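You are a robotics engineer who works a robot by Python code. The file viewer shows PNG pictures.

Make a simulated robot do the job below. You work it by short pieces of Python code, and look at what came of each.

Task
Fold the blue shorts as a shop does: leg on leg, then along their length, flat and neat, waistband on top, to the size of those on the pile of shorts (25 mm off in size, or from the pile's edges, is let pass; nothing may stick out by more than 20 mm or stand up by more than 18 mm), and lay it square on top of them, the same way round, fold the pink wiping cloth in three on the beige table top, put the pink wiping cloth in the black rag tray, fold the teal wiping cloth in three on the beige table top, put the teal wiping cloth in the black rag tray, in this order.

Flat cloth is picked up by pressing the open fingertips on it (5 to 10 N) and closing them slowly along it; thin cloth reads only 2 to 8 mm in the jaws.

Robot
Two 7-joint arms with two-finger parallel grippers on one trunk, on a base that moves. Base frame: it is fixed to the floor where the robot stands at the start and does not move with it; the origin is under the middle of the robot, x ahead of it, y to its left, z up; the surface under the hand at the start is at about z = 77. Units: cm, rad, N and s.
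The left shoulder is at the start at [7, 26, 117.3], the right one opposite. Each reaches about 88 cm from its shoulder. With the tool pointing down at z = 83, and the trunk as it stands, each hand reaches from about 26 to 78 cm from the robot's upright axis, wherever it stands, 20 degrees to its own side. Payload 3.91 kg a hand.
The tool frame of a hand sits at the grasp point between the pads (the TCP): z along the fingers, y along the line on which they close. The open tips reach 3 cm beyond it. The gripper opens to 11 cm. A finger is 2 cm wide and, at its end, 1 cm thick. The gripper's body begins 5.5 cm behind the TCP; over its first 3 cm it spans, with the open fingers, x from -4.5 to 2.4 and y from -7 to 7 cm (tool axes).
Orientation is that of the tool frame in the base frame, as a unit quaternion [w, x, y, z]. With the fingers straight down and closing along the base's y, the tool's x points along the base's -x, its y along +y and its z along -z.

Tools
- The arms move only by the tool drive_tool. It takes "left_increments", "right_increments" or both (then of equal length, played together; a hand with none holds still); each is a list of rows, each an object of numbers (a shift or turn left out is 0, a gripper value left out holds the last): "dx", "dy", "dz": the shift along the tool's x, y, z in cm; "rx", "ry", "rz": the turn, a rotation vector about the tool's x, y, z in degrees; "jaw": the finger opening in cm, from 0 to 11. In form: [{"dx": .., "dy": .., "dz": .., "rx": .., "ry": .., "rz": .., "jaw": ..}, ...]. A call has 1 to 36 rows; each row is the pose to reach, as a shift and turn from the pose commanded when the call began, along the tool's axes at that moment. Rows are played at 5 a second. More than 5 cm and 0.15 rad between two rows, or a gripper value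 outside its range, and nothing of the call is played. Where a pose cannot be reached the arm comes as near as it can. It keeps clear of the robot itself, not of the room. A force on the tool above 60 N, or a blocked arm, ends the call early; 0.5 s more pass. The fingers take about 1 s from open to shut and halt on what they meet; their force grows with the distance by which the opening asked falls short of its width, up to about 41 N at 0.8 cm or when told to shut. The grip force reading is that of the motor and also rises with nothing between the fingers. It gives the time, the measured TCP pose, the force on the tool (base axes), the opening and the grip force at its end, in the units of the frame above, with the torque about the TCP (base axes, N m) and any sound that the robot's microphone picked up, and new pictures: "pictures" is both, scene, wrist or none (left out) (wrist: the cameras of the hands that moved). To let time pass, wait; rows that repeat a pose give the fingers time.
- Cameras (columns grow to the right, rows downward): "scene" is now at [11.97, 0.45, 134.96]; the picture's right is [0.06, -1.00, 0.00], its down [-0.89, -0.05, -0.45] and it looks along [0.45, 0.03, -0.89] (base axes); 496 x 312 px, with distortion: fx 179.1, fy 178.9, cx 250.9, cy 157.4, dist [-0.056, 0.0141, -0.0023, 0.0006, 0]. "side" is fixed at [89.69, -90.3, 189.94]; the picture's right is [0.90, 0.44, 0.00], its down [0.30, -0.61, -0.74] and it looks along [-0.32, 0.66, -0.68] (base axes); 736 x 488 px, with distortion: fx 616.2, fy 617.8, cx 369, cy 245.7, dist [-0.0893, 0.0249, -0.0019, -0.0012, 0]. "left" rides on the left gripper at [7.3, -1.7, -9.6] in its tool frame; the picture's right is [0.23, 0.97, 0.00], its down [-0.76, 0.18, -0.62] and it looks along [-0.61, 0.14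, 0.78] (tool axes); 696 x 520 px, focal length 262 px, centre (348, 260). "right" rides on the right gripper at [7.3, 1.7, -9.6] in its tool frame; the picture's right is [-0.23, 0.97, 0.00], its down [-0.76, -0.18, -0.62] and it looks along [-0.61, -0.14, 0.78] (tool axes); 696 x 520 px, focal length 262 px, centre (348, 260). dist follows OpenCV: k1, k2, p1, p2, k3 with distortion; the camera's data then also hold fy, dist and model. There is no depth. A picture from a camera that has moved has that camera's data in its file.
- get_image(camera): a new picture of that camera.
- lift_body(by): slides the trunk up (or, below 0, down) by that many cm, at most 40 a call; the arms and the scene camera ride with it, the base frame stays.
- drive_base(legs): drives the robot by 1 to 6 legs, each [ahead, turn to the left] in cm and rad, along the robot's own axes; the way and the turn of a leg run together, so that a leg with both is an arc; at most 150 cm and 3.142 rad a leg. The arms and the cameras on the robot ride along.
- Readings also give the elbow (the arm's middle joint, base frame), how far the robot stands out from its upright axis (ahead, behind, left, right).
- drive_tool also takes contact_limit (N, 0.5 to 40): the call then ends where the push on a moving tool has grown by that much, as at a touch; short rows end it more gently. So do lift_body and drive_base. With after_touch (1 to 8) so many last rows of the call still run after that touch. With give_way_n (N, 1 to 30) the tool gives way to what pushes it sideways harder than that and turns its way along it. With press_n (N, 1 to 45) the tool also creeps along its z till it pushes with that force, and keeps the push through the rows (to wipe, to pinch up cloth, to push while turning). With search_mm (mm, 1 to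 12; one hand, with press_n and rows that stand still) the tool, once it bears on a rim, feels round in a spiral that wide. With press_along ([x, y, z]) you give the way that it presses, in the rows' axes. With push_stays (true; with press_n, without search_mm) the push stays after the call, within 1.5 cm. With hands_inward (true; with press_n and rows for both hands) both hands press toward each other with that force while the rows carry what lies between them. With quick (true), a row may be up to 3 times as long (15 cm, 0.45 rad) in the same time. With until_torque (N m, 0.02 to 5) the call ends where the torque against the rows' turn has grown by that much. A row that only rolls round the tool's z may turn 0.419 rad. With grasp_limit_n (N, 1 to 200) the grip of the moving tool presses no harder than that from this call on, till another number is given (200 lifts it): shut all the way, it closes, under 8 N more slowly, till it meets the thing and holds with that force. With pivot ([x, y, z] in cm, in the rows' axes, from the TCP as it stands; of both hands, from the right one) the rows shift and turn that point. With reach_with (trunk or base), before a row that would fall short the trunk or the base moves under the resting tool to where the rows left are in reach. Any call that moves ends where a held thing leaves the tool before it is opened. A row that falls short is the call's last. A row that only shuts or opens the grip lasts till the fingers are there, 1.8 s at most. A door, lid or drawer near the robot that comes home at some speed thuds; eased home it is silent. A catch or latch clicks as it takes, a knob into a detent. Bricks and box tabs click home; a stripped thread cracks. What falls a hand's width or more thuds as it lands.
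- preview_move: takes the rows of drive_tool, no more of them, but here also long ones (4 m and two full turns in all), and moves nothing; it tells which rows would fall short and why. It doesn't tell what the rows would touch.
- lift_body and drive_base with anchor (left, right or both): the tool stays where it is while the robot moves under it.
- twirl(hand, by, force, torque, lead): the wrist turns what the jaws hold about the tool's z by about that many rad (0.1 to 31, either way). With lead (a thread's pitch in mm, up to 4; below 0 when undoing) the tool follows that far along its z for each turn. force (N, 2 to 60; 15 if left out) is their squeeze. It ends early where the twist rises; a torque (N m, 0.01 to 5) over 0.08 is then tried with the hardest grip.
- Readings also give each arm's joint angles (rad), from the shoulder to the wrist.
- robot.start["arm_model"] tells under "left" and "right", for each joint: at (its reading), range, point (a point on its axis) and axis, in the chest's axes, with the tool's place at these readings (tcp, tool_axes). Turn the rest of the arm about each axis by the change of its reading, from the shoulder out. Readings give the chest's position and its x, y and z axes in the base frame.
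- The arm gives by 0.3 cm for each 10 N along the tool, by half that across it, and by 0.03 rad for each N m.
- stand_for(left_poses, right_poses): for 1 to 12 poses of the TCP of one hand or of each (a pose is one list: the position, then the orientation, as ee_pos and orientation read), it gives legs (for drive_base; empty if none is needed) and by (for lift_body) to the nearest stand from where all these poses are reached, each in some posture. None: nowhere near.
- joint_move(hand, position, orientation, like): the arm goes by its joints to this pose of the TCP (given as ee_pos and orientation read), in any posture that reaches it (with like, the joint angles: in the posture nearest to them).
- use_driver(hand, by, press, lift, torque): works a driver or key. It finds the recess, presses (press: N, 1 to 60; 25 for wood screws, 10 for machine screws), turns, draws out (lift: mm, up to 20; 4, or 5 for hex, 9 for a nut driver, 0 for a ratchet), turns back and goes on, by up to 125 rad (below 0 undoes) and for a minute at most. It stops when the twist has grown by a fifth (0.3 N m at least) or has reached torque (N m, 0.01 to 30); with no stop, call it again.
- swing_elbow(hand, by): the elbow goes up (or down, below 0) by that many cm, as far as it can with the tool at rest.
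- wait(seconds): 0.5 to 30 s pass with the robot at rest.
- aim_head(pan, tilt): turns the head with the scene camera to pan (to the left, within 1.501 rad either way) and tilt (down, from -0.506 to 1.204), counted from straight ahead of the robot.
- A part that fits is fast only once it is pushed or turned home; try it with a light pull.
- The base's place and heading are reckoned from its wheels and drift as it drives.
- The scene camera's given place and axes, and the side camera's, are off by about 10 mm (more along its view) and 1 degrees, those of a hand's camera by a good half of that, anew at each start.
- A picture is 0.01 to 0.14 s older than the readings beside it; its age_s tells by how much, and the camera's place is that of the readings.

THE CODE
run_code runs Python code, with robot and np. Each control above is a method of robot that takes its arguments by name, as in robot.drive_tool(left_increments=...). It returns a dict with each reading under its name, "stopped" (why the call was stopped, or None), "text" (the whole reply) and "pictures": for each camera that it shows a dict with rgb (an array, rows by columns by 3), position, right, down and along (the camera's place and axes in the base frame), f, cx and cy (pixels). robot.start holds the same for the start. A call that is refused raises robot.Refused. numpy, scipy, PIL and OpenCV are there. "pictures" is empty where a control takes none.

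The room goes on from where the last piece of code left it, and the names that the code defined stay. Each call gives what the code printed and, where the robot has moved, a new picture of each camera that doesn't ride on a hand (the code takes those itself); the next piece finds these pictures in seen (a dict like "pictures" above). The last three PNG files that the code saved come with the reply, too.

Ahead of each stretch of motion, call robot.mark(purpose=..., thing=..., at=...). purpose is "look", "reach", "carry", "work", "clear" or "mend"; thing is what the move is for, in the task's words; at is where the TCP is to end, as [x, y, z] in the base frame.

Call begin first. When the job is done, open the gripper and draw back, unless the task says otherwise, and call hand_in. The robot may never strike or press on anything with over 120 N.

Request:
begin()

```text
The code runs in /workdir/runs/start0.
time: 0.0
left_ee_pos: [36.22, 49.36, 105.4]
left_orientation: [0.0, 0.0, 1.0, 0.0]
left_force: [0.0, 0.0, 0.0]
left_wrist_torque: [0.0, 0.0, 0.0]
left_finger_gap: 11.0
left_finger_force: 0.1
left_joint angles: [-0.18, 2.161, 0.162, 2.149, -1.189, 0.449, 2.34]
left_elbow: [13.8, 57.2, 137.8]
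right_ee_pos: [30.94, 6.27, 105.45]
right_orientation: [-0.001, -0.002, 1.0, 0.0]
right_force: [0.0, 0.0, 0.0]
right_wrist_torque: [0.0, 0.0, 0.0]
right_finger_gap: 11.0
right_finger_force: 0.2
right_joint angles: [2.274, -0.173, -1.693, 2.044, -1.005, 0.496, -2.396]
right_elbow: [35.3, -16.5, 140.7]
trunk travel left (down, up): [-68.3, 25.7]
robot x, y, heading: [0.12, 0.06, -0.001]
stands out: [44.0, 28.0, 66.0, 33.0]
chest position: [0.01, 0.03, 117.27]
chest axes: [[1.0, 0.0, -0.0001], [0.0, 1.0, -0.0003], [0.0001, 0.0003, 1.0]]
head pan, tilt: [0.061, 1.105]
at 0 s; pictures: scene, side
```

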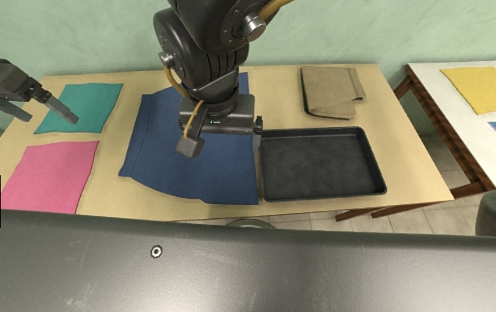

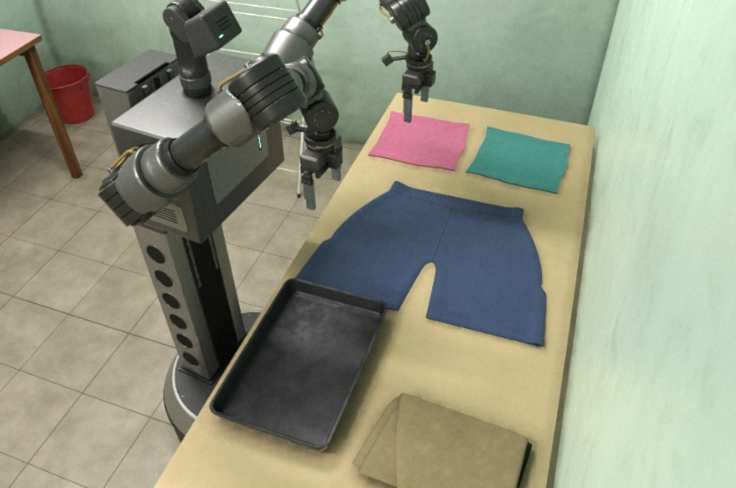

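```python
import cv2, json
from PIL import Image
print(robot.start.keys())
for k,v in robot.start.items():
    if k not in ('pictures',): print(k, v if k!='text' else '')
pics={}
for c in ['scene','side','left','right']:
    r=robot.get_image(camera=c)
    print(r.keys())
    p=r['pictures'][c]; pics[c]=p
    print(c,{k:v for k,v in p.items() if k!='rgb'})
def save(p,name,s=2,crop=None):
    im=p['rgb'] if isinstance(p,dict) else p
    im=np.asarray(im).astype(np.uint8)
    if crop: im=im[crop[1]:crop[3],crop[0]:crop[2]]
    im=cv2.resize(im,None,fx=s,fy=s,interpolation=cv2.INTER_CUBIC)
    Image.fromarray(im).save(name)
save(pics['scene'],'scene.png',3)
save(pics['side'],'side.png',2)
save(np.hstack([pics['left']['rgb'],pics['right']['rgb']]),'hands.png',1.3)
```

```text
dict_keys(['stopped', 'text', 'time', 'left_ee_pos', 'left_orientation', 'left_force', 'left_wrist_torque', 'left_finger_gap', 'left_finger_force', 'left_joint angles', 'left_elbow', 'right_ee_pos', 'right_orientation', 'right_force', 'right_wrist_torque', 'right_finger_gap', 'right_finger_force', 'right_joint angles', 'right_elbow', 'trunk travel left (down, up)', 'robot x, y, heading', 'stands out', 'chest position', 'chest axes', 'head pan, tilt', 'pictures', 'arm_model'])
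stopped None
text 
time 0.0
left_ee_pos [36.22, 49.36, 105.4]
left_orientation [0.0, 0.0, 1.0, 0.0]
left_force [0.0, 0.0, 0.0]
left_wrist_torque [0.0, 0.0, 0.0]
left_finger_gap 11.0
left_finger_force 0.1
left_joint angles [-0.18, 2.161, 0.162, 2.149, -1.189, 0.449, 2.34]
left_elbow [13.8, 57.2, 137.8]
right_ee_pos [30.94, 6.27, 105.45]
right_orientation [-0.001, -0.002, 1.0, 0.0]
right_force [0.0, 0.0, 0.0]
right_wrist_torque [0.0, 0.0, 0.0]
right_finger_gap 11.0
right_finger_force 0.2
right_joint angles [2.274, -0.173, -1.693, 2.044, -1.005, 0.496, -2.396]
right_elbow [35.3, -16.5, 140.7]
trunk travel left (down, up) [-68.3, 25.7]
robot x, y, heading [0.12, 0.06, -0.001]
stands out [44.0, 28.0, 66.0, 33.0]
chest position [0.01, 0.03, 117.27]
chest axes [[1.0, 0.0, -0.0001], [0.0, 1.0, -0.0003], [0.0001, 0.0003, 1.0]]
head pan, tilt [0.061, 1.105]
arm_model {'left': {'at': [-0.1789, 2.16019, 0.16249, 2.1492, -1.18909, 0.44872, 2.34101], 'range': [[-1.15192, 2.96706], [-0.40143, 2.56563], [-2.56563, 2.56563], [0.03491, 2.51327], [-1.46608, 1.46608], [-2.00713, 2.00713], [-3.00197, 3.00197]], 'point': [[6.99, 18.75, 0.01], [6.99, 25.98, 0.02], [8.11, 35.42, 6.23], [13.81, 57.15, 20.59], [33.84, 46.87, 14.15], [36.18, 49.29, 7.17], [36.19, 49.29, 1.67]], 'axis': [[0.0, -1.0, -0.0003], [0.984, 0.0, -0.1779], [-0.0989, -0.8311, -0.5473], [0.0132, 0.5488, -0.8358], [-0.6267, -0.6468, -0.4346], [-0.7181, 0.6959, 0.0], [-0.0006, -0.0006, 1.0]], 'slides': [False, False, False, False, False, False, False], 'tcp': [36.19, 49.3, -11.83], 'tool_axes': [[-1.0, -0.0006, -0.0006], [-0.0006, 1.0, 0.0006], [0.0006, 0.0006, -1.0]]}, 'right': {'at': [2.27347, -0.17261, -1.69227, 2.0443, -1.00601, 0.49532, -2.39704], 'range': [[-1.15192, 2.96706], [-0.40143, 2.56563], [-2.56563, 2.56563], [0.03491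, 2.51327], [-1.46608, 1.46608], [-2.00713, 2.00713], [-3.00197, 3.00197]], 'point': [[6.99, -18.81, 0.0], [6.99, -26.05, 0.0], [15.52, -24.1, 7.23], [35.27, -16.52, 23.47], [28.25, 3.72, 14.02], [30.94, 6.22, 7.2], [30.93, 6.22, 1.7]], 'axis': [[0.0, -1.0, -0.0003], [0.6464, 0.0002, -0.763], [0.7517, 0.1716, 0.6368], [-0.6575, 0.1192, 0.744], [0.6454, 0.5987, 0.4744], [-0.6804, 0.7329, 0.0007], [-0.0013, -0.0002, -1.0]], 'slides': [False, False, False, False, False, False, False], 'tcp': [30.91, 6.22, -11.8], 'tool_axes': [[-1.0, -0.0038, 0.0013], [-0.0038, 1.0, -0.0002], [-0.0013, -0.0002, -1.0]]}}
dict_keys(['stopped', 'text', 'taken', 'pictures'])
scene {'position': array([ 11.97,   0.45, 134.96]), 'right': array([ 6.050e-02, -9.982e-01,  3.000e-04]), 'down': array([-0.8914, -0.0541, -0.45  ]), 'along': array([ 0.4492,  0.027 , -0.893 ]), 'f': 179.1, 'cx': 250.9, 'cy': 157.4, 'fy': 178.9, 'dist': array([-0.056 ,  0.0141, -0.0023,  0.0006,  0.    ]), 'model': 'radial', 'age_s': 0.023}
dict_keys(['stopped', 'text', 'taken', 'pictures'])
side {'position': array([ 89.69, -90.3 , 189.94]), 'right': array([0.8996, 0.4368, 0.    ]), 'down': array([ 0.2959, -0.6094, -0.7356]), 'along': array([-0.3213,  0.6617, -0.6774]), 'f': 616.2, 'cx': 369.0, 'cy': 245.7, 'fy': 617.8, 'dist': array([-0.0893,  0.0249, -0.0019, -0.0012,  0.    ]), 'model': 'radial', 'age_s': 0.116}
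dict_keys(['stopped', 'text', 'taken', 'pictures'])
left {'position': array([ 28.97,  47.6 , 114.87]), 'right': array([-2.271e-01,  9.739e-01, -2.000e-04]), 'down': array([0.7608, 0.1775, 0.6243]), 'along': array([ 0.608 ,  0.1416, -0.7812]), 'f': 262.1, 'cx': 348.0, 'cy': 260.0, 'age_s': 0.032}
dict_keys(['stopped', 'text', 'taken', 'pictures'])
right {'position': array([ 23.66,   7.95, 115.2 ]), 'right': array([ 2.241e-01,  9.746e-01, -8.000e-04]), 'down': array([ 0.7625, -0.1748,  0.6229]), 'along': array([ 0.6069, -0.1403, -0.7823]), 'f': 262.1, 'cx': 348.0, 'cy': 260.0, 'age_s': 0.026}
at 0 s; pictures: scene.png, side.png, hands.png
```

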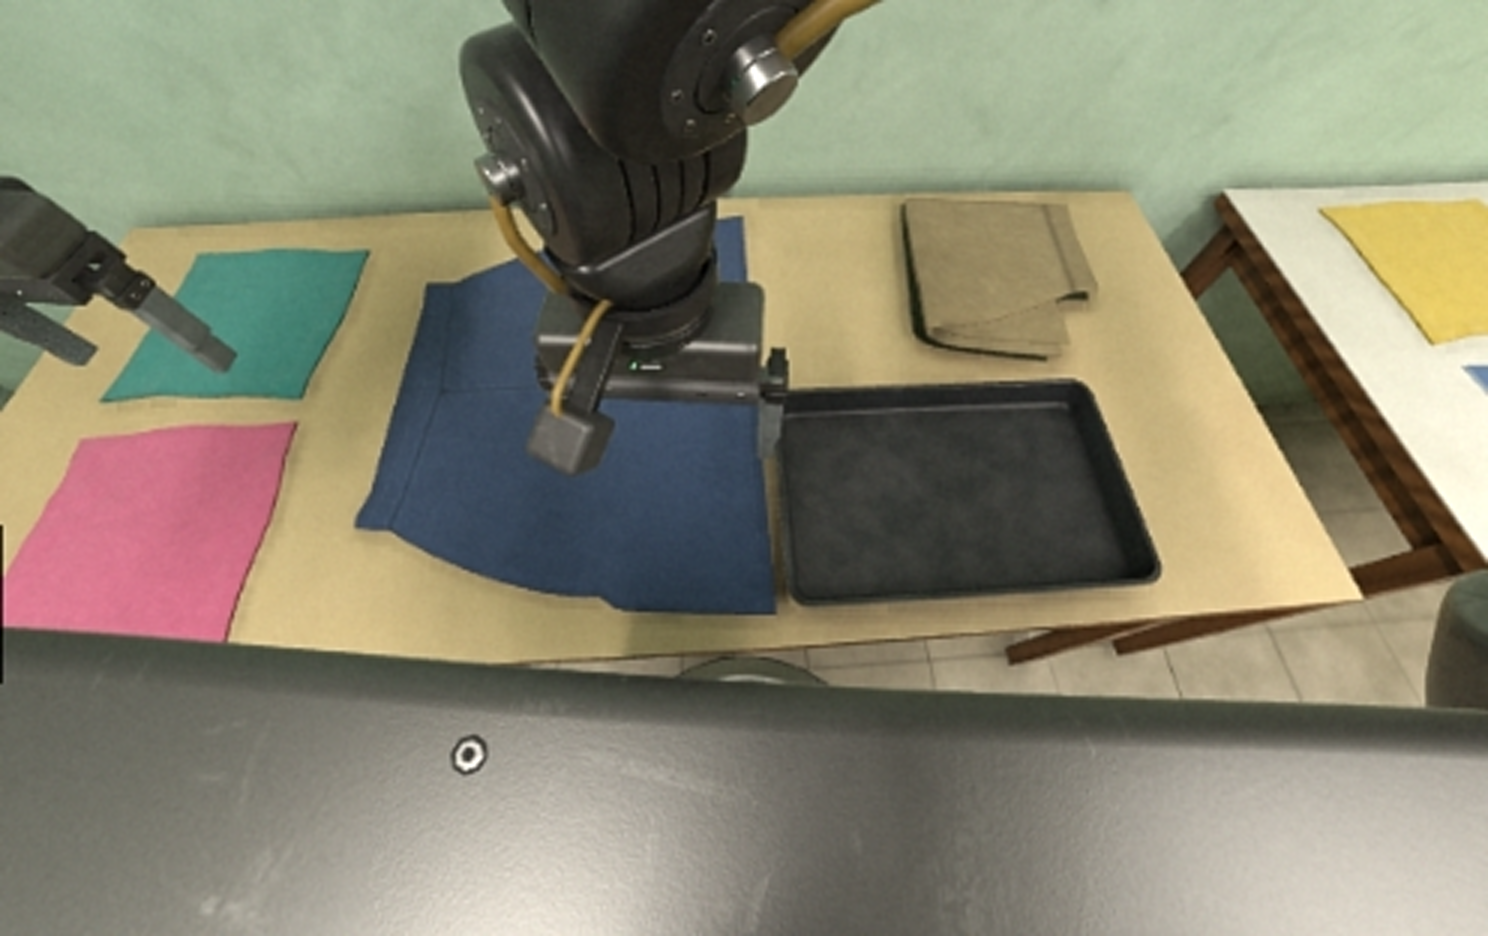

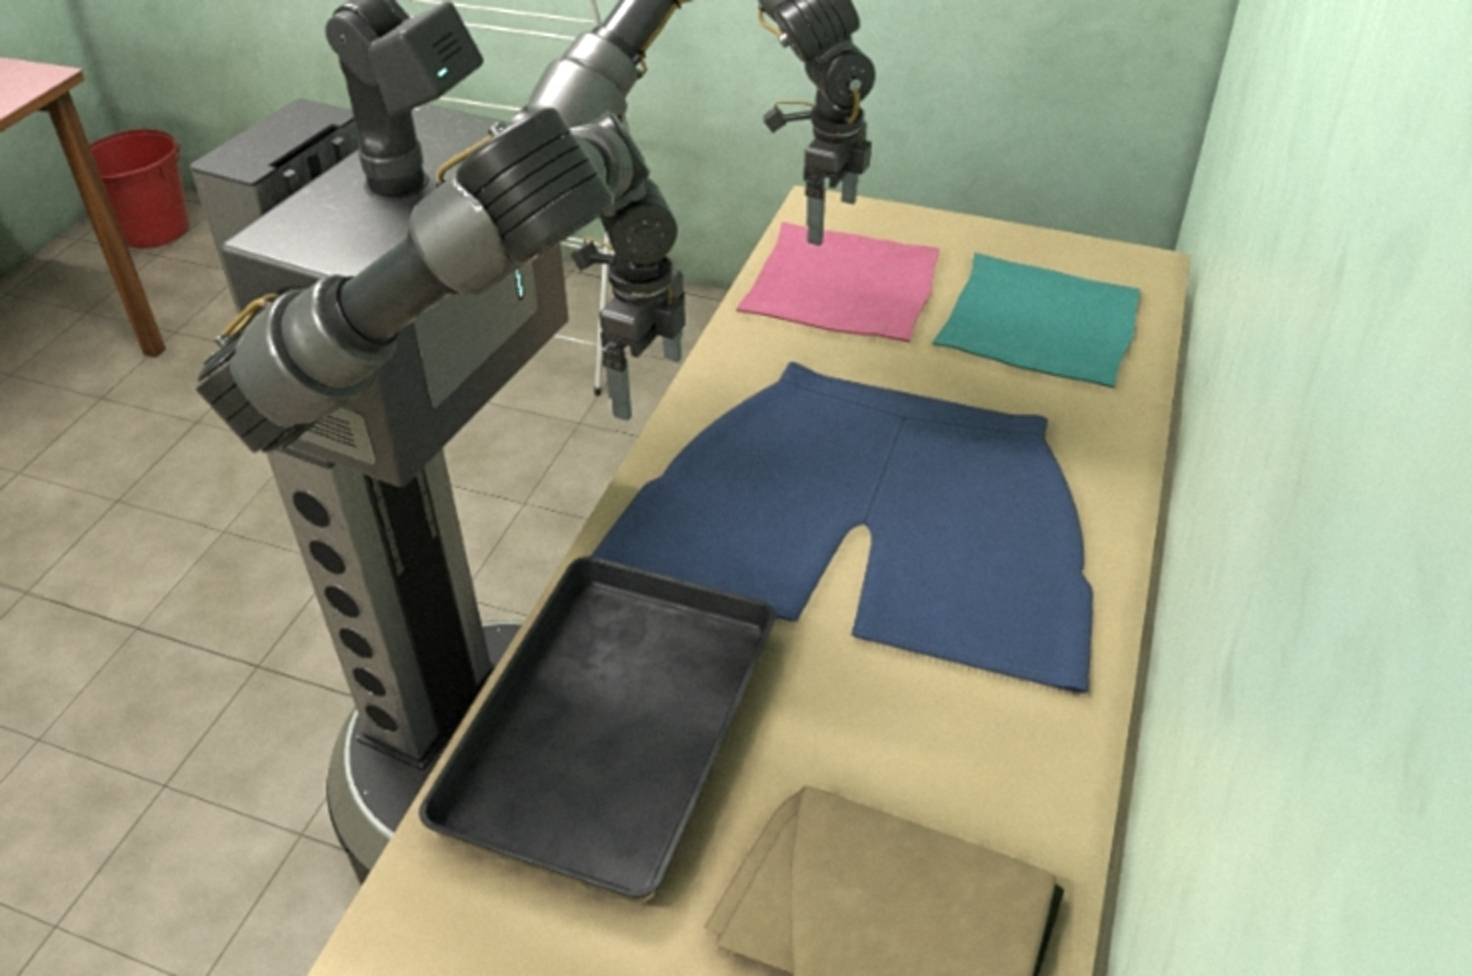

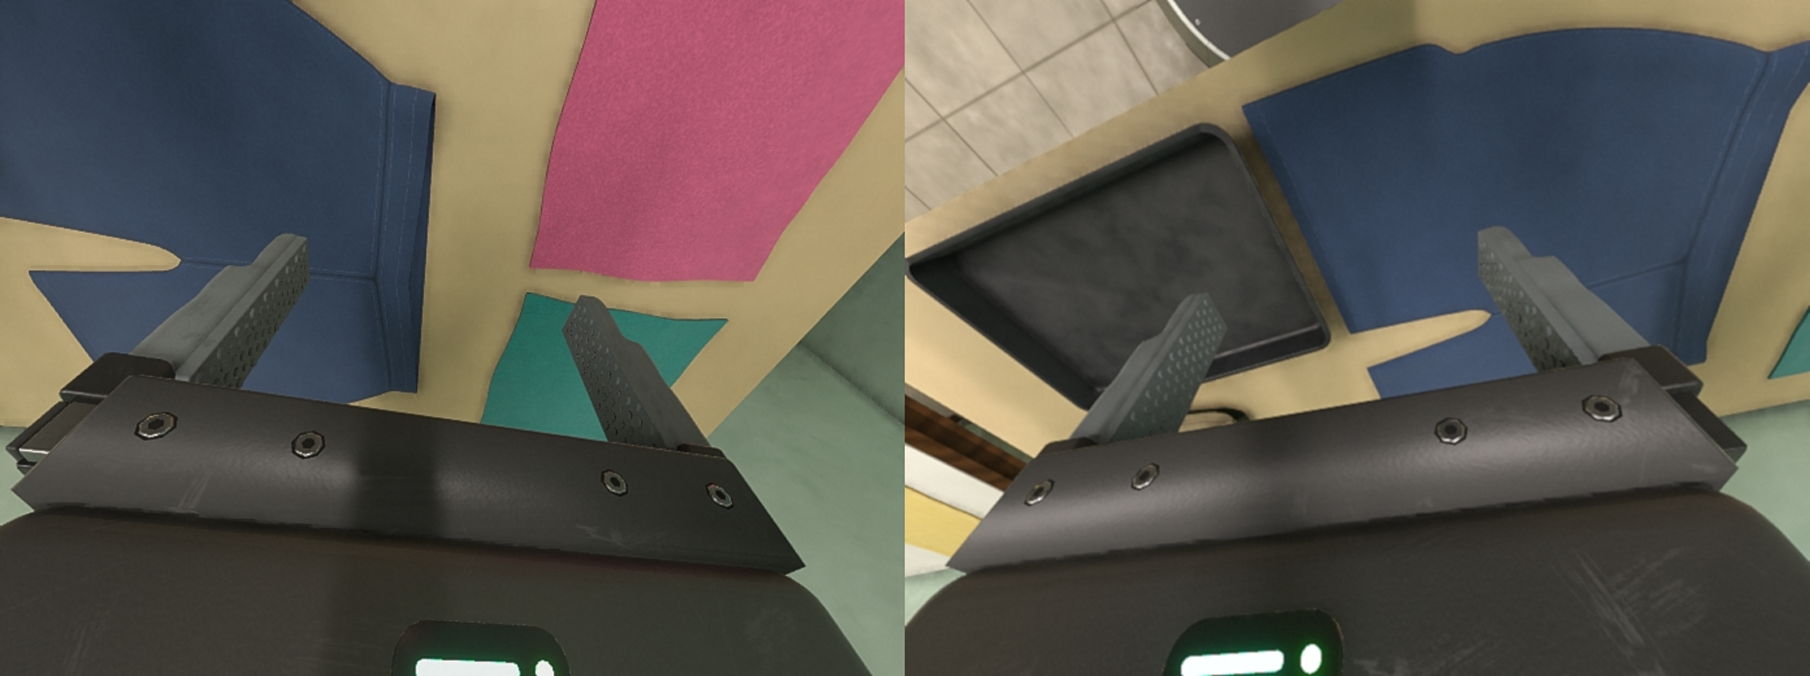

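```python
def proj(p,P):
    P=np.asarray(P,float); d=P-np.array(p['position'])
    x=d@np.array(p['right']); y=d@np.array(p['down']); z=d@np.array(p['along'])
    z=np.where(z<1e-3,np.nan,z)
    x=x/z;y=y/z
    if p.get('dist') is not None:
        k1,k2,p1,p2,k3=p['dist']; r2=x*x+y*y
        rad=1+k1*r2+k2*r2**2+k3*r2**3
        x,y=x*rad+2*p1*x*y+p2*(r2+2*x*x), y*rad+p1*(r2+2*y*y)+2*p2*x*y
    return np.stack([p['f']*x+p['cx'],p.get('fy',p['f'])*y+p['cy']],-1)
def ray(p,u,v):
    if p.get('dist') is not None:
        K=np.array([[p['f'],0,p['cx']],[0,p.get('fy',p['f']),p['cy']],[0,0,1.]])
        x,y=cv2.undistortPointsIter(np.array([[[u,v]]],float),K,np.array(p['dist'],float),None,None,(3,50,1e-9))[0,0]
    else:
        x=(u-p['cx'])/p['f'];y=(v-p['cy'])/p['f']
    d=x*np.array(p['right'])+y*np.array(p['down'])+np.array(p['along'])
    return d/np.linalg.norm(d)
def back(p,u,v,z=77.):
    d=ray(p,u,v);o=np.array(p['position']);return o+d*(z-o[2])/d[2]
def ortho(p,xr=(15,100),yr=(-75,105),z=77.,s=8,grid=10,gs=True):
    xs=np.arange(xr[1],xr[0],-1/s);ys=np.arange(yr[1],yr[0],-1/s)
    X,Y=np.meshgrid(xs,ys,indexing='ij')
    uv=np.nan_to_num(proj(p,np.stack([X,Y,np.full_like(X,z)],-1)),nan=-10).astype(np.float32)
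    im=cv2.remap(np.asarray(p['rgb']).astype(np.uint8),uv[...,0],uv[...,1],cv2.INTER_CUBIC)
    if gs:
        ov=im.copy()
        for x in range(int(np.ceil(xr[0]/grid)*grid),int(xr[1])+1,grid):
            r=int(round((xr[1]-x)*s));cv2.line(ov,(0,r),(im.shape[1],r),(255,255,255),1)
        for y in range(int(np.ceil(yr[0]/grid)*grid),int(yr[1])+1,grid):
            c=int(round((yr[1]-y)*s));cv2.line(ov,(c,0),(c,im.shape[0]),(255,255,255),1)
        im=cv2.addWeighted(ov,0.35,im,0.65,0)
        for x in range(int(np.ceil(xr[0]/grid)*grid),int(xr[1])+1,grid):
            r=int(round((xr[1]-x)*s));cv2.putText(im,str(x),(2,r-2),0,0.45,(255,255,0),1)
        for y in range(int(np.ceil(yr[0]/grid)*grid),int(yr[1])+1,grid):
            c=int(round((yr[1]-y)*s));cv2.putText(im,str(y),(c+2,12),0,0.45,(255,255,0),1)
    return im
def sv(im,n): Image.fromarray(im).save(n)
sv(ortho(pics['scene'],s=9),'o1.png');sv(ortho(pics['side'],s=9),'o2.png')
sv(np.vstack([ortho(pics['left'],s=8,xr=(15,95)),ortho(pics['right'],s=8,xr=(15,95))]),'o3.png')
```

```text
at 0 s; pictures: o1.png, o2.png, o3.png
```

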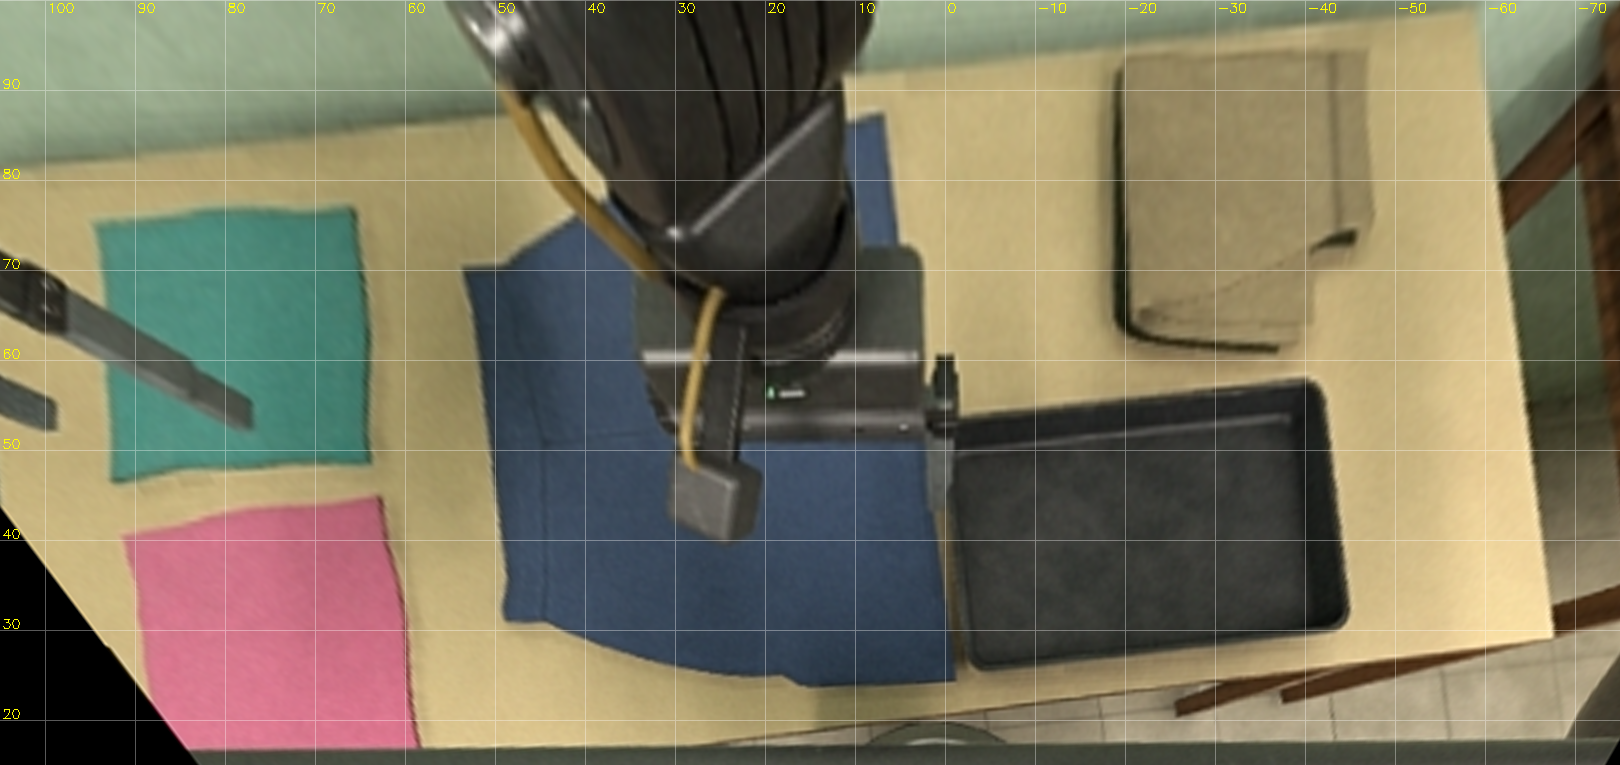

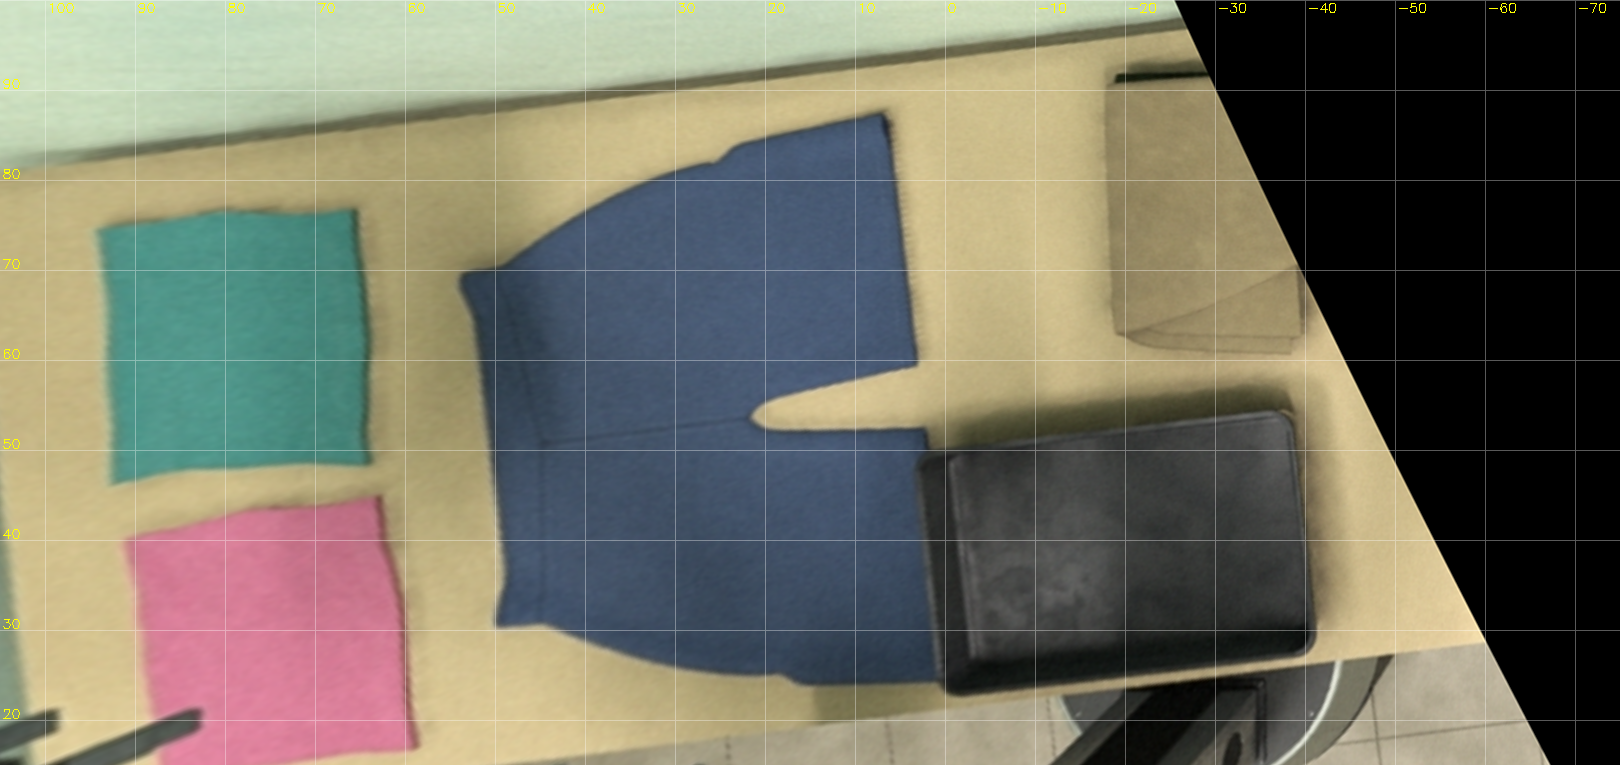

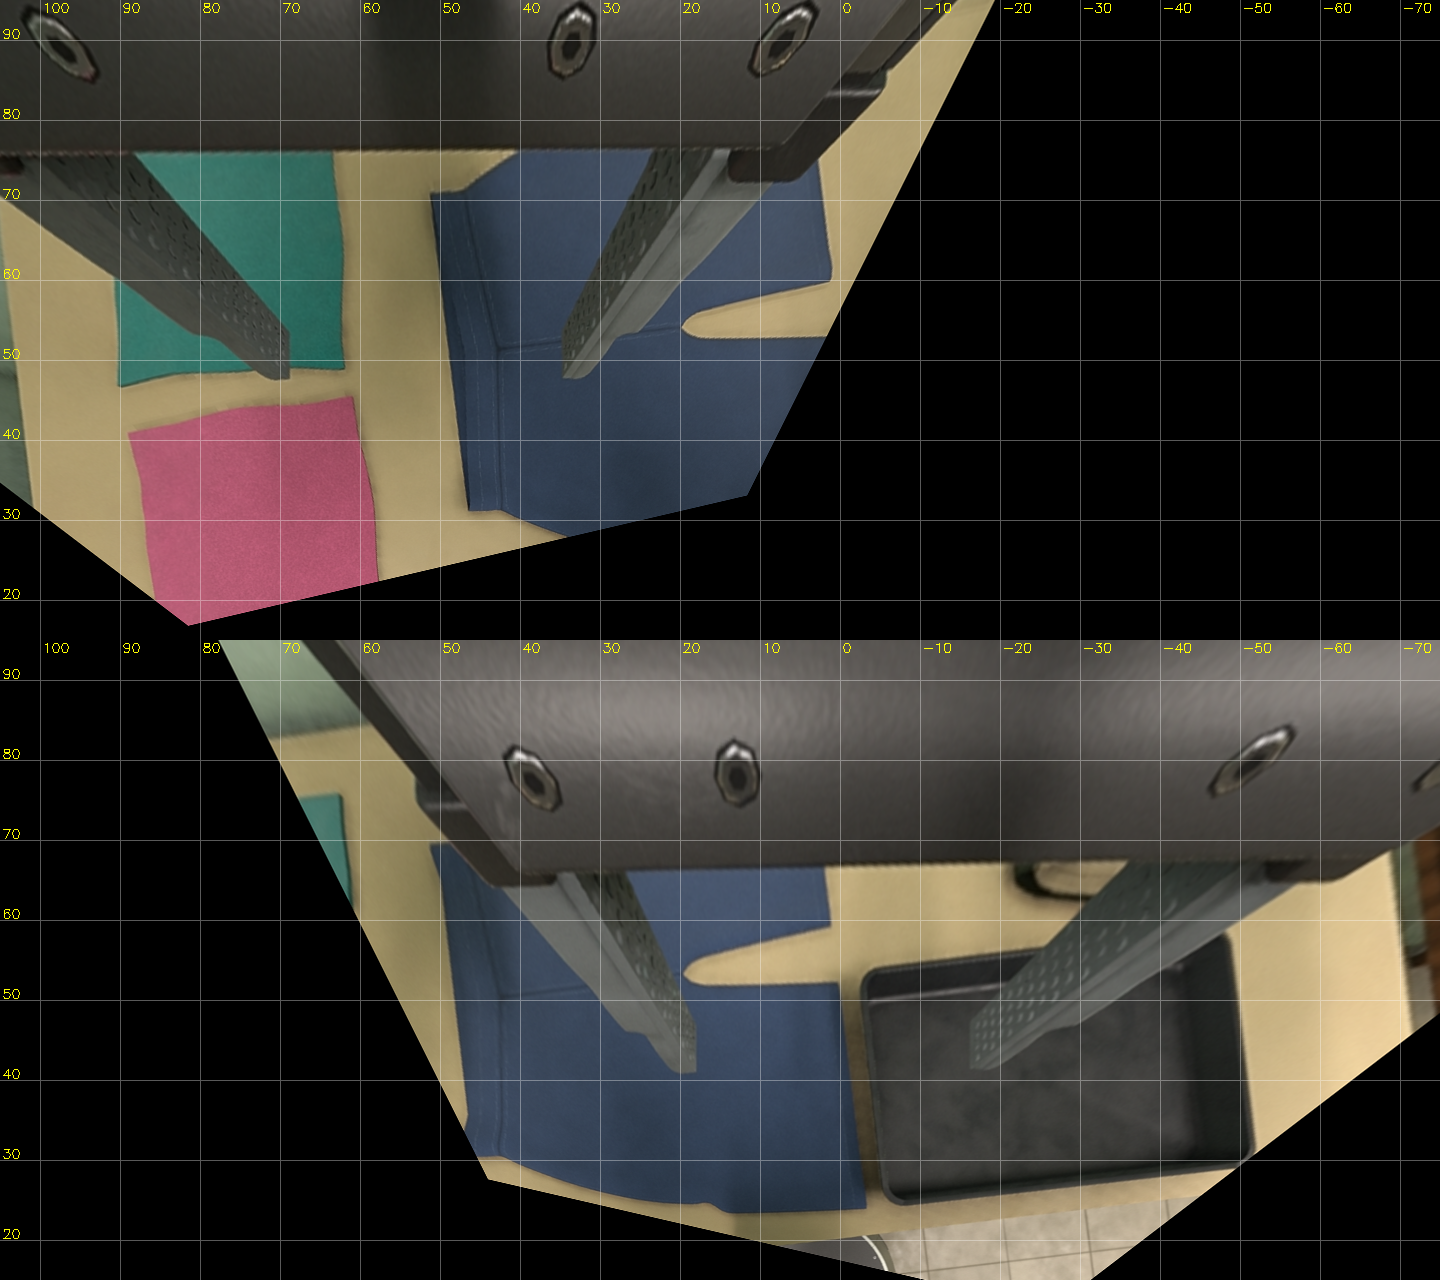

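```python
import time
def avg(c,n=6):
    ims=[]
    for i in range(n):
        p=robot.get_image(camera=c)['pictures'][c]; ims.append(p['rgb'].astype(float))
    p=dict(p); p['rgb']=np.clip(np.mean(ims,0),0,255).astype(np.uint8); return p
P0={c:avg(c) for c in ['scene','side','left','right']}
def zoom(p,crop,s,step=10,gam=1.0):
    im=p['rgb'][crop[1]:crop[3],crop[0]:crop[2]]
    im=(255*(im/255.)**gam).astype(np.uint8)
    im=cv2.resize(im,None,fx=s,fy=s,interpolation=cv2.INTER_CUBIC)
    for u in range(-(-crop[0]//step)*step,crop[2],step):
        c=int((u-crop[0]+.5)*s);cv2.line(im,(c,0),(c,8),(255,255,0),1);cv2.putText(im,str(u),(c+2,18),0,0.4,(255,255,0),1)
    for v in range(-(-crop[1]//step)*step,crop[3],step):
        r=int((v-crop[1]+.5)*s);cv2.line(im,(0,r),(8,r),(255,255,0),1);cv2.putText(im,str(v),(10,r+4),0,0.4,(255,255,0),1)
    return im
sv(zoom(P0['scene'],(285,55,385,135),12),'a.png')
sv(zoom(P0['side'],(330,370,570,488),6),'b.png')
sv(zoom(P0['left'],(200,40,420,330),4,20,0.6),'c.png')
```

```text
at 0 s; pictures: a.png, b.png, c.png
```

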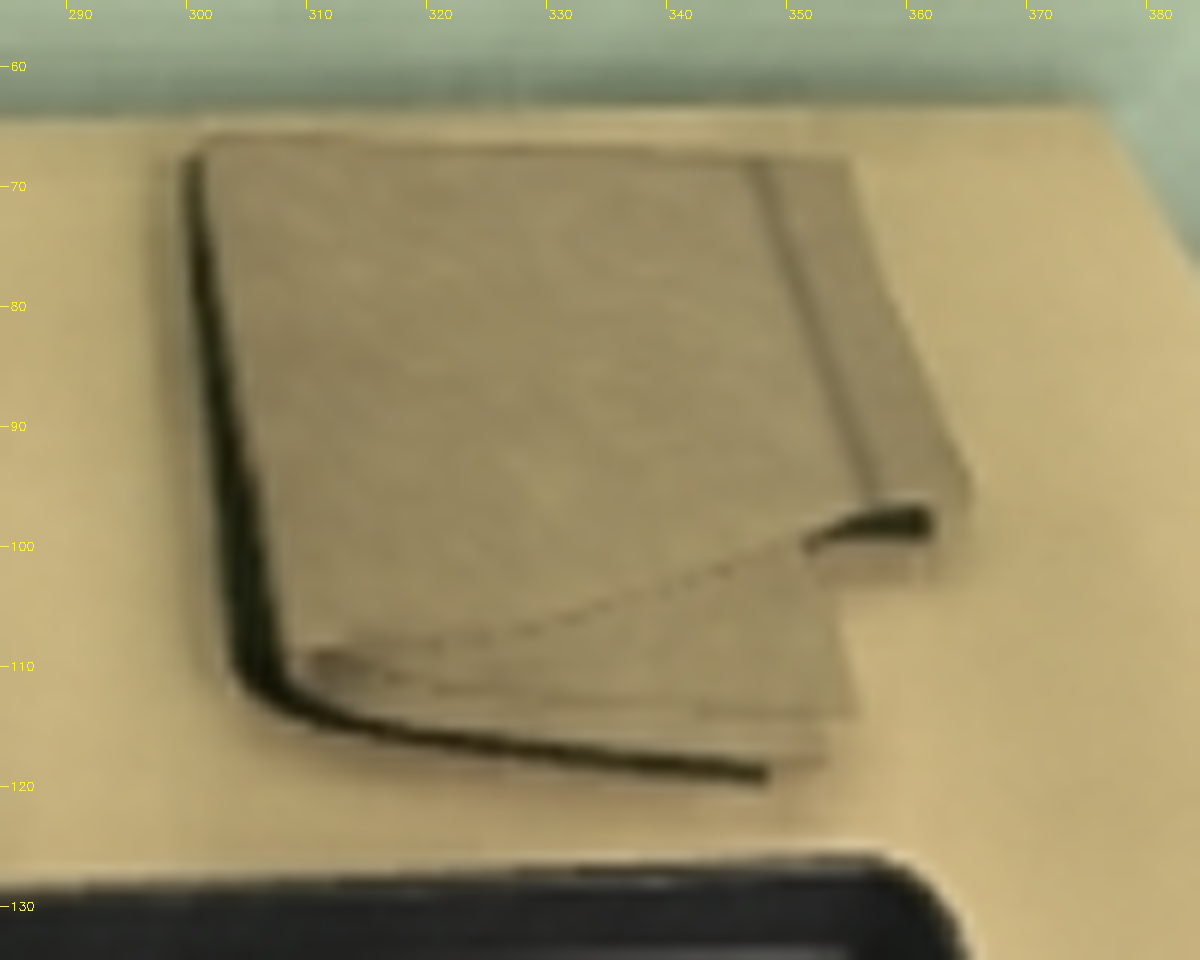

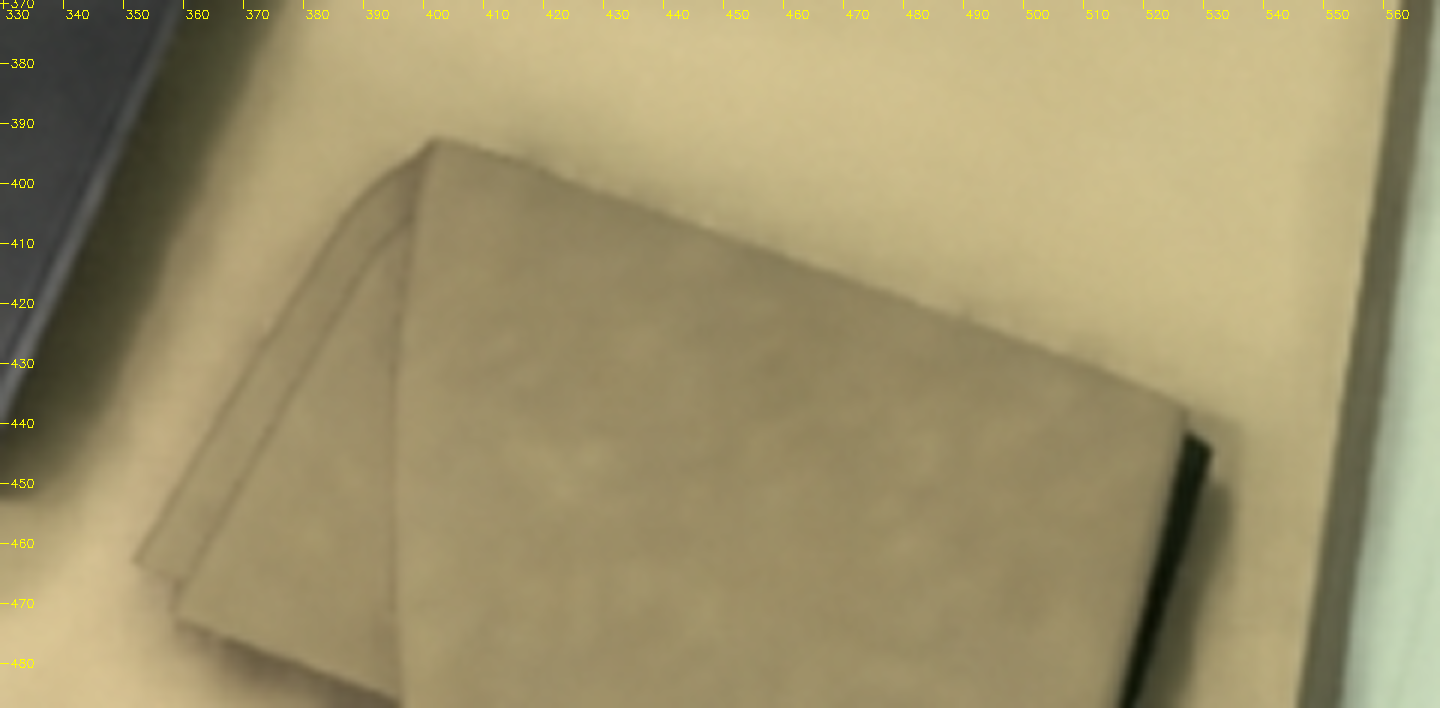

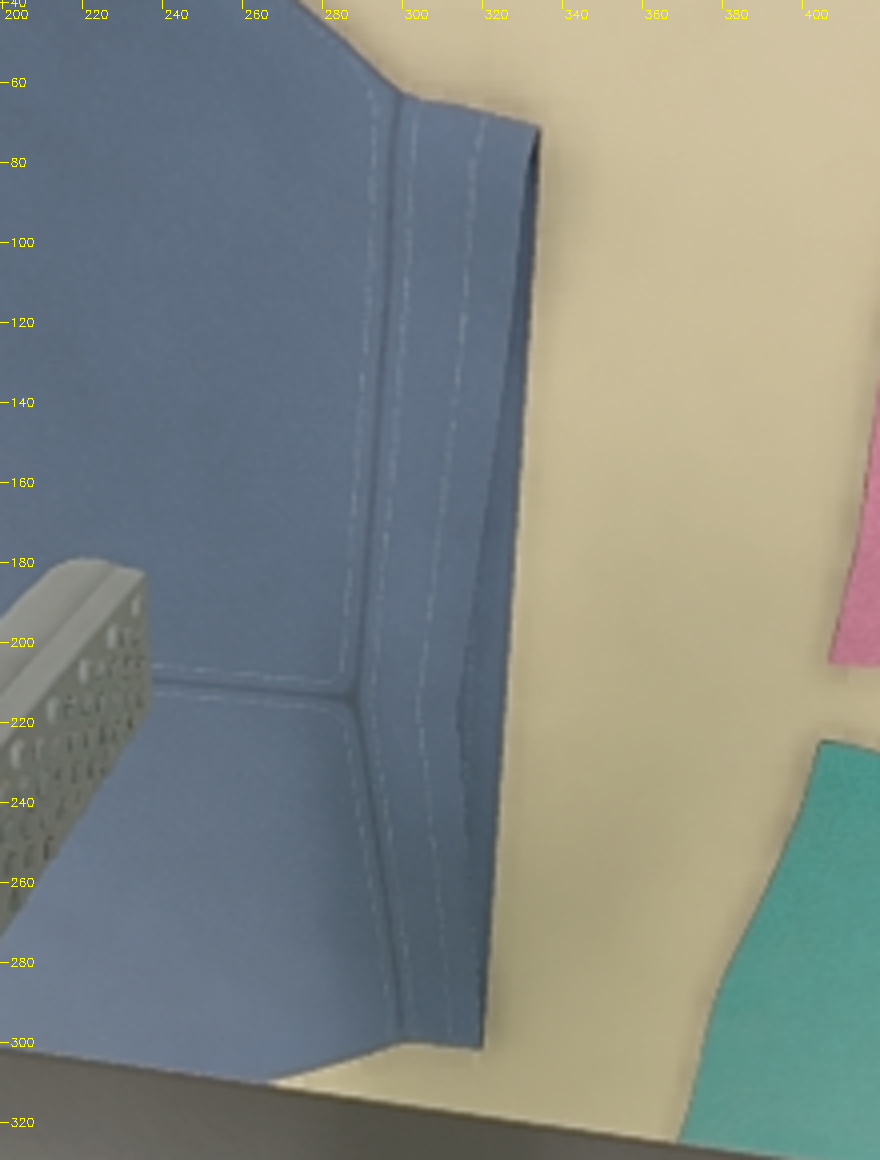

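```python
feat={'teal_nr':(48.5,63.8),'teal_fr':(76.8,65.4),'teal_nl':(46.2,92.6),'teal_fl':(74.8,94.3),'pink_fr':(45,62.6),'pink_fl':(40.2,91.3),'pink_nr':(16.8,58.5),
'w_far':(70,53.6),'w_near':(30.5,49.6),'h_near_out':(24.3,-1),'h_far_out':(87.4,6.6),'h_far_in':(59.4,3.1),'h_near_in':(52.4,2.2),'crotch':(53.6,21.6)}
def patch(p,c,h=4,s=16,z=77.2,gam=0.8):
    im=ortho(p,(c[0]-h,c[0]+h),(c[1]-h,c[1]+h),z=z,s=s,gs=False)[:2*h*s,:2*h*s]
    return (255*(im/255.)**gam).astype(np.uint8)
off={'scene':(0,0),'side':(0,0),'left':(0.6,-2),'right':(-.3,-2)}
rows=[]
for c in P0:
    r=[]
    for k,v in feat.items():
        im=patch(P0[c],np.add(v,off[c])).copy()
        cv2.drawMarker(im,(64,64),(255,0,0),cv2.MARKER_CROSS,8,1);cv2.putText(im,k,(2,10),0,0.35,(0,0,0),1);im[:,-1]=255;im[-1]=255
        r.append(im)
    rows.append(np.hstack(r))
sv(np.vstack(rows),'a.png')
sv(zoom(P0['left'],(100,160,580,400),3,20,0.7),'b.png')
sv(zoom(P0['right'],(100,160,580,400),3,20,0.7),'c.png')
```

```text
at 0 s; pictures: a.png, b.png, c.png
```

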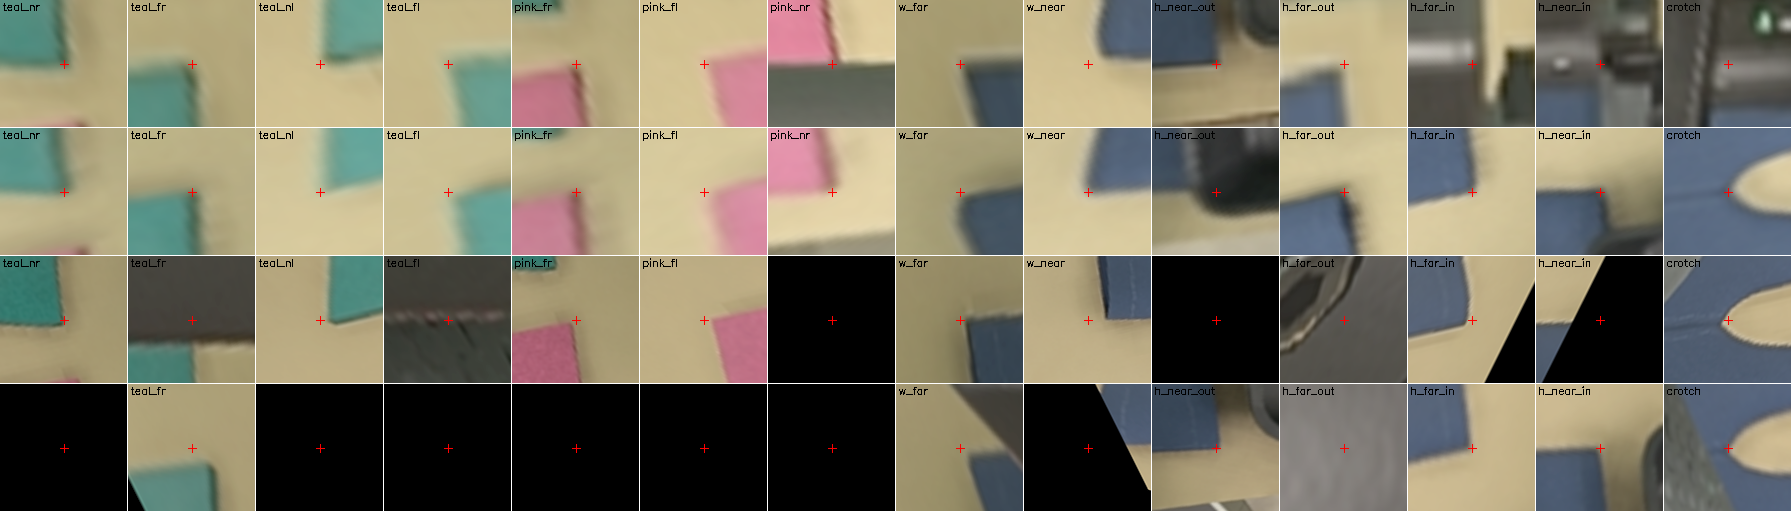

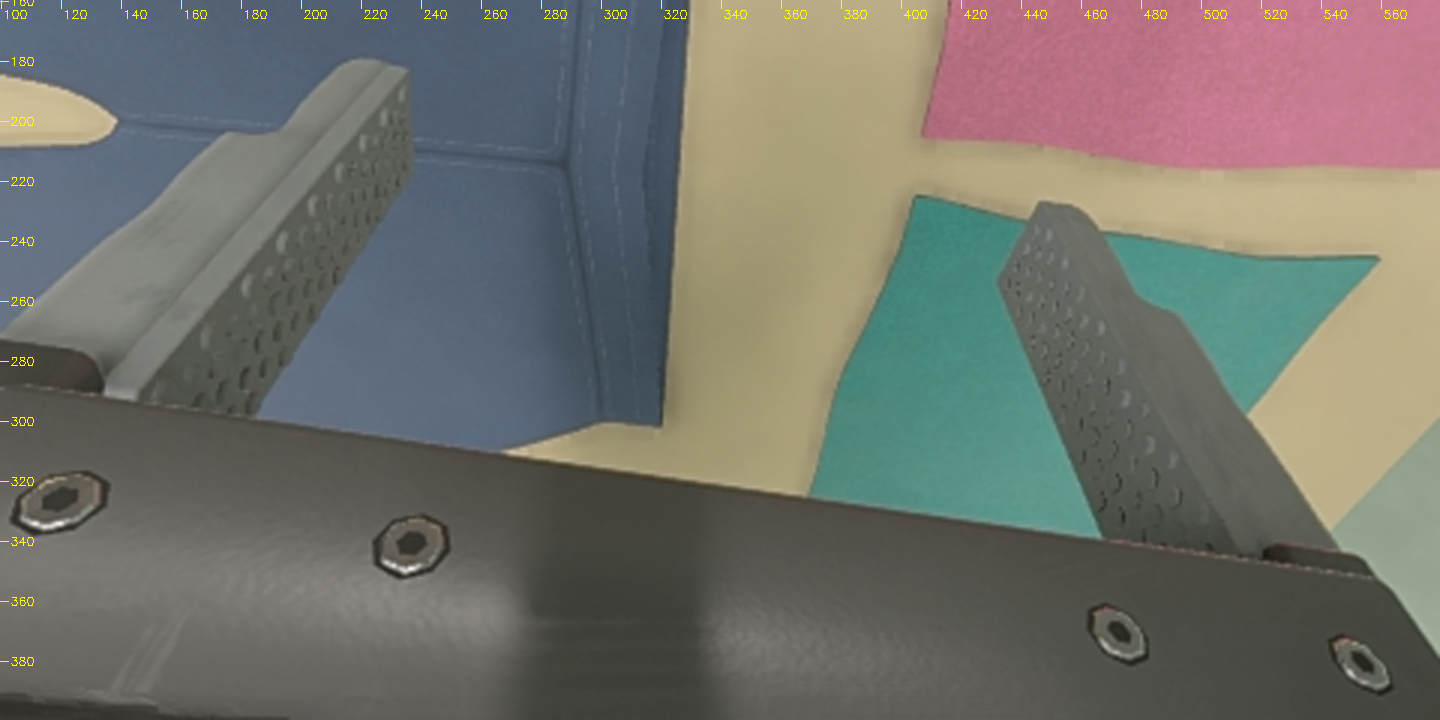

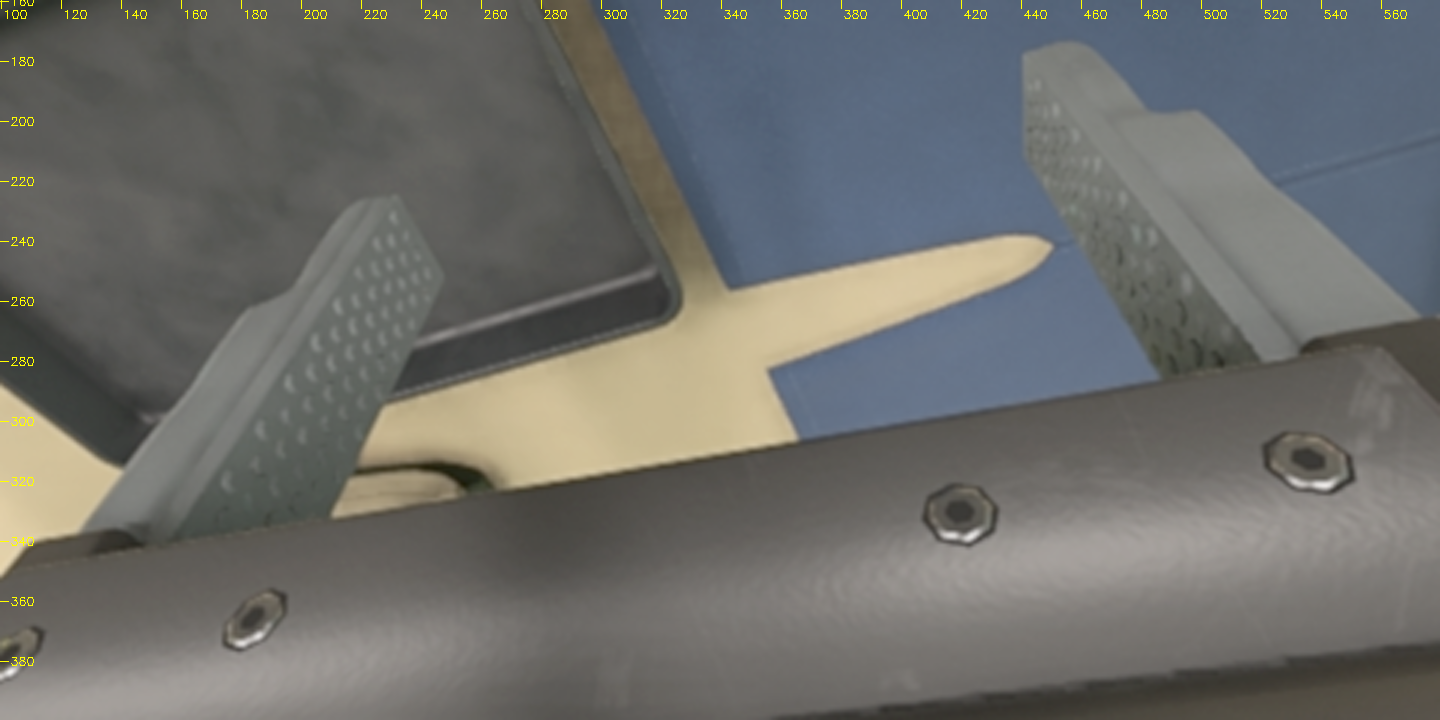

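```python
from scipy.spatial.transform import Rotation as Rot, Slerp
def q2R(q): return Rot.from_quat([q[1],q[2],q[3],q[0]]).as_matrix()
def R2q(R):
    q=Rot.from_matrix(R).as_quat(); return [q[3],q[0],q[1],q[2]]
S=robot.start
def tips(S,h):
    R=q2R(S[h+'_orientation']);t=np.array(S[h+'_ee_pos']);g=S[h+'_finger_gap']/2
    return np.array([t+R@np.array([a,b*g,3]) for b in (-1,1) for a in (1,-1)])
for c in P0:
    for h in ('left','right'):
        print(c,h,np.round(proj(P0[c],tips(S,h)),1).tolist())
def zmark(p,crop,s,pts,step=10,gam=.8):
    im=zoom(p,crop,s,step,gam)
    for u,v in pts:
        if np.isfinite(u): cv2.drawMarker(im,(int((u-crop[0]+.5)*s),int((v-crop[1]+.5)*s)),(255,0,0),cv2.MARKER_CROSS,8,1)
    return im
T=np.vstack([tips(S,'left'),tips(S,'right')])
sv(np.hstack([zmark(P0['side'],(290,150,360,220),10,proj(P0['side'],T)),zmark(P0['side'],(380,60,450,130),10,proj(P0['side'],T))]),'a.png')
sv(np.hstack([zmark(P0['scene'],(10,80,90,140),10,proj(P0['scene'],T)),zmark(P0['scene'],(220,105,290,165),10,proj(P0['scene'],T))]),'b.png')
```

```text
scene left [[74.7, 121.6], [78.9, 115.0], [32.6, 119.5], [37.6, 113.1]]
scene right [[254.6, 150.5], [255.0, 142.3], [202.2, 148.0], [203.8, 139.9]]
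side left [[404.6, 121.1], [411.4, 122.9], [420.1, 102.7], [426.7, 104.3]]
side right [[307.0, 206.5], [314.8, 208.9], [330.2, 180.0], [337.7, 182.2]]
left left [[246.1, 185.6], [246.4, 220.0], [449.7, 228.7], [434.3, 256.4]]
left right [[-2926.4, -834.2], [-2133.0, -479.5], [-1421.8, -415.3], [-1103.7, -224.9]]
right left [[1169.8, 141.2], [1103.2, 182.4], [1560.2, 75.4], [1444.1, 128.9]]
right right [[249.2, 226.6], [264.1, 254.1], [449.6, 183.9], [449.3, 217.9]]
at 0 s; pictures: a.png, b.png
```

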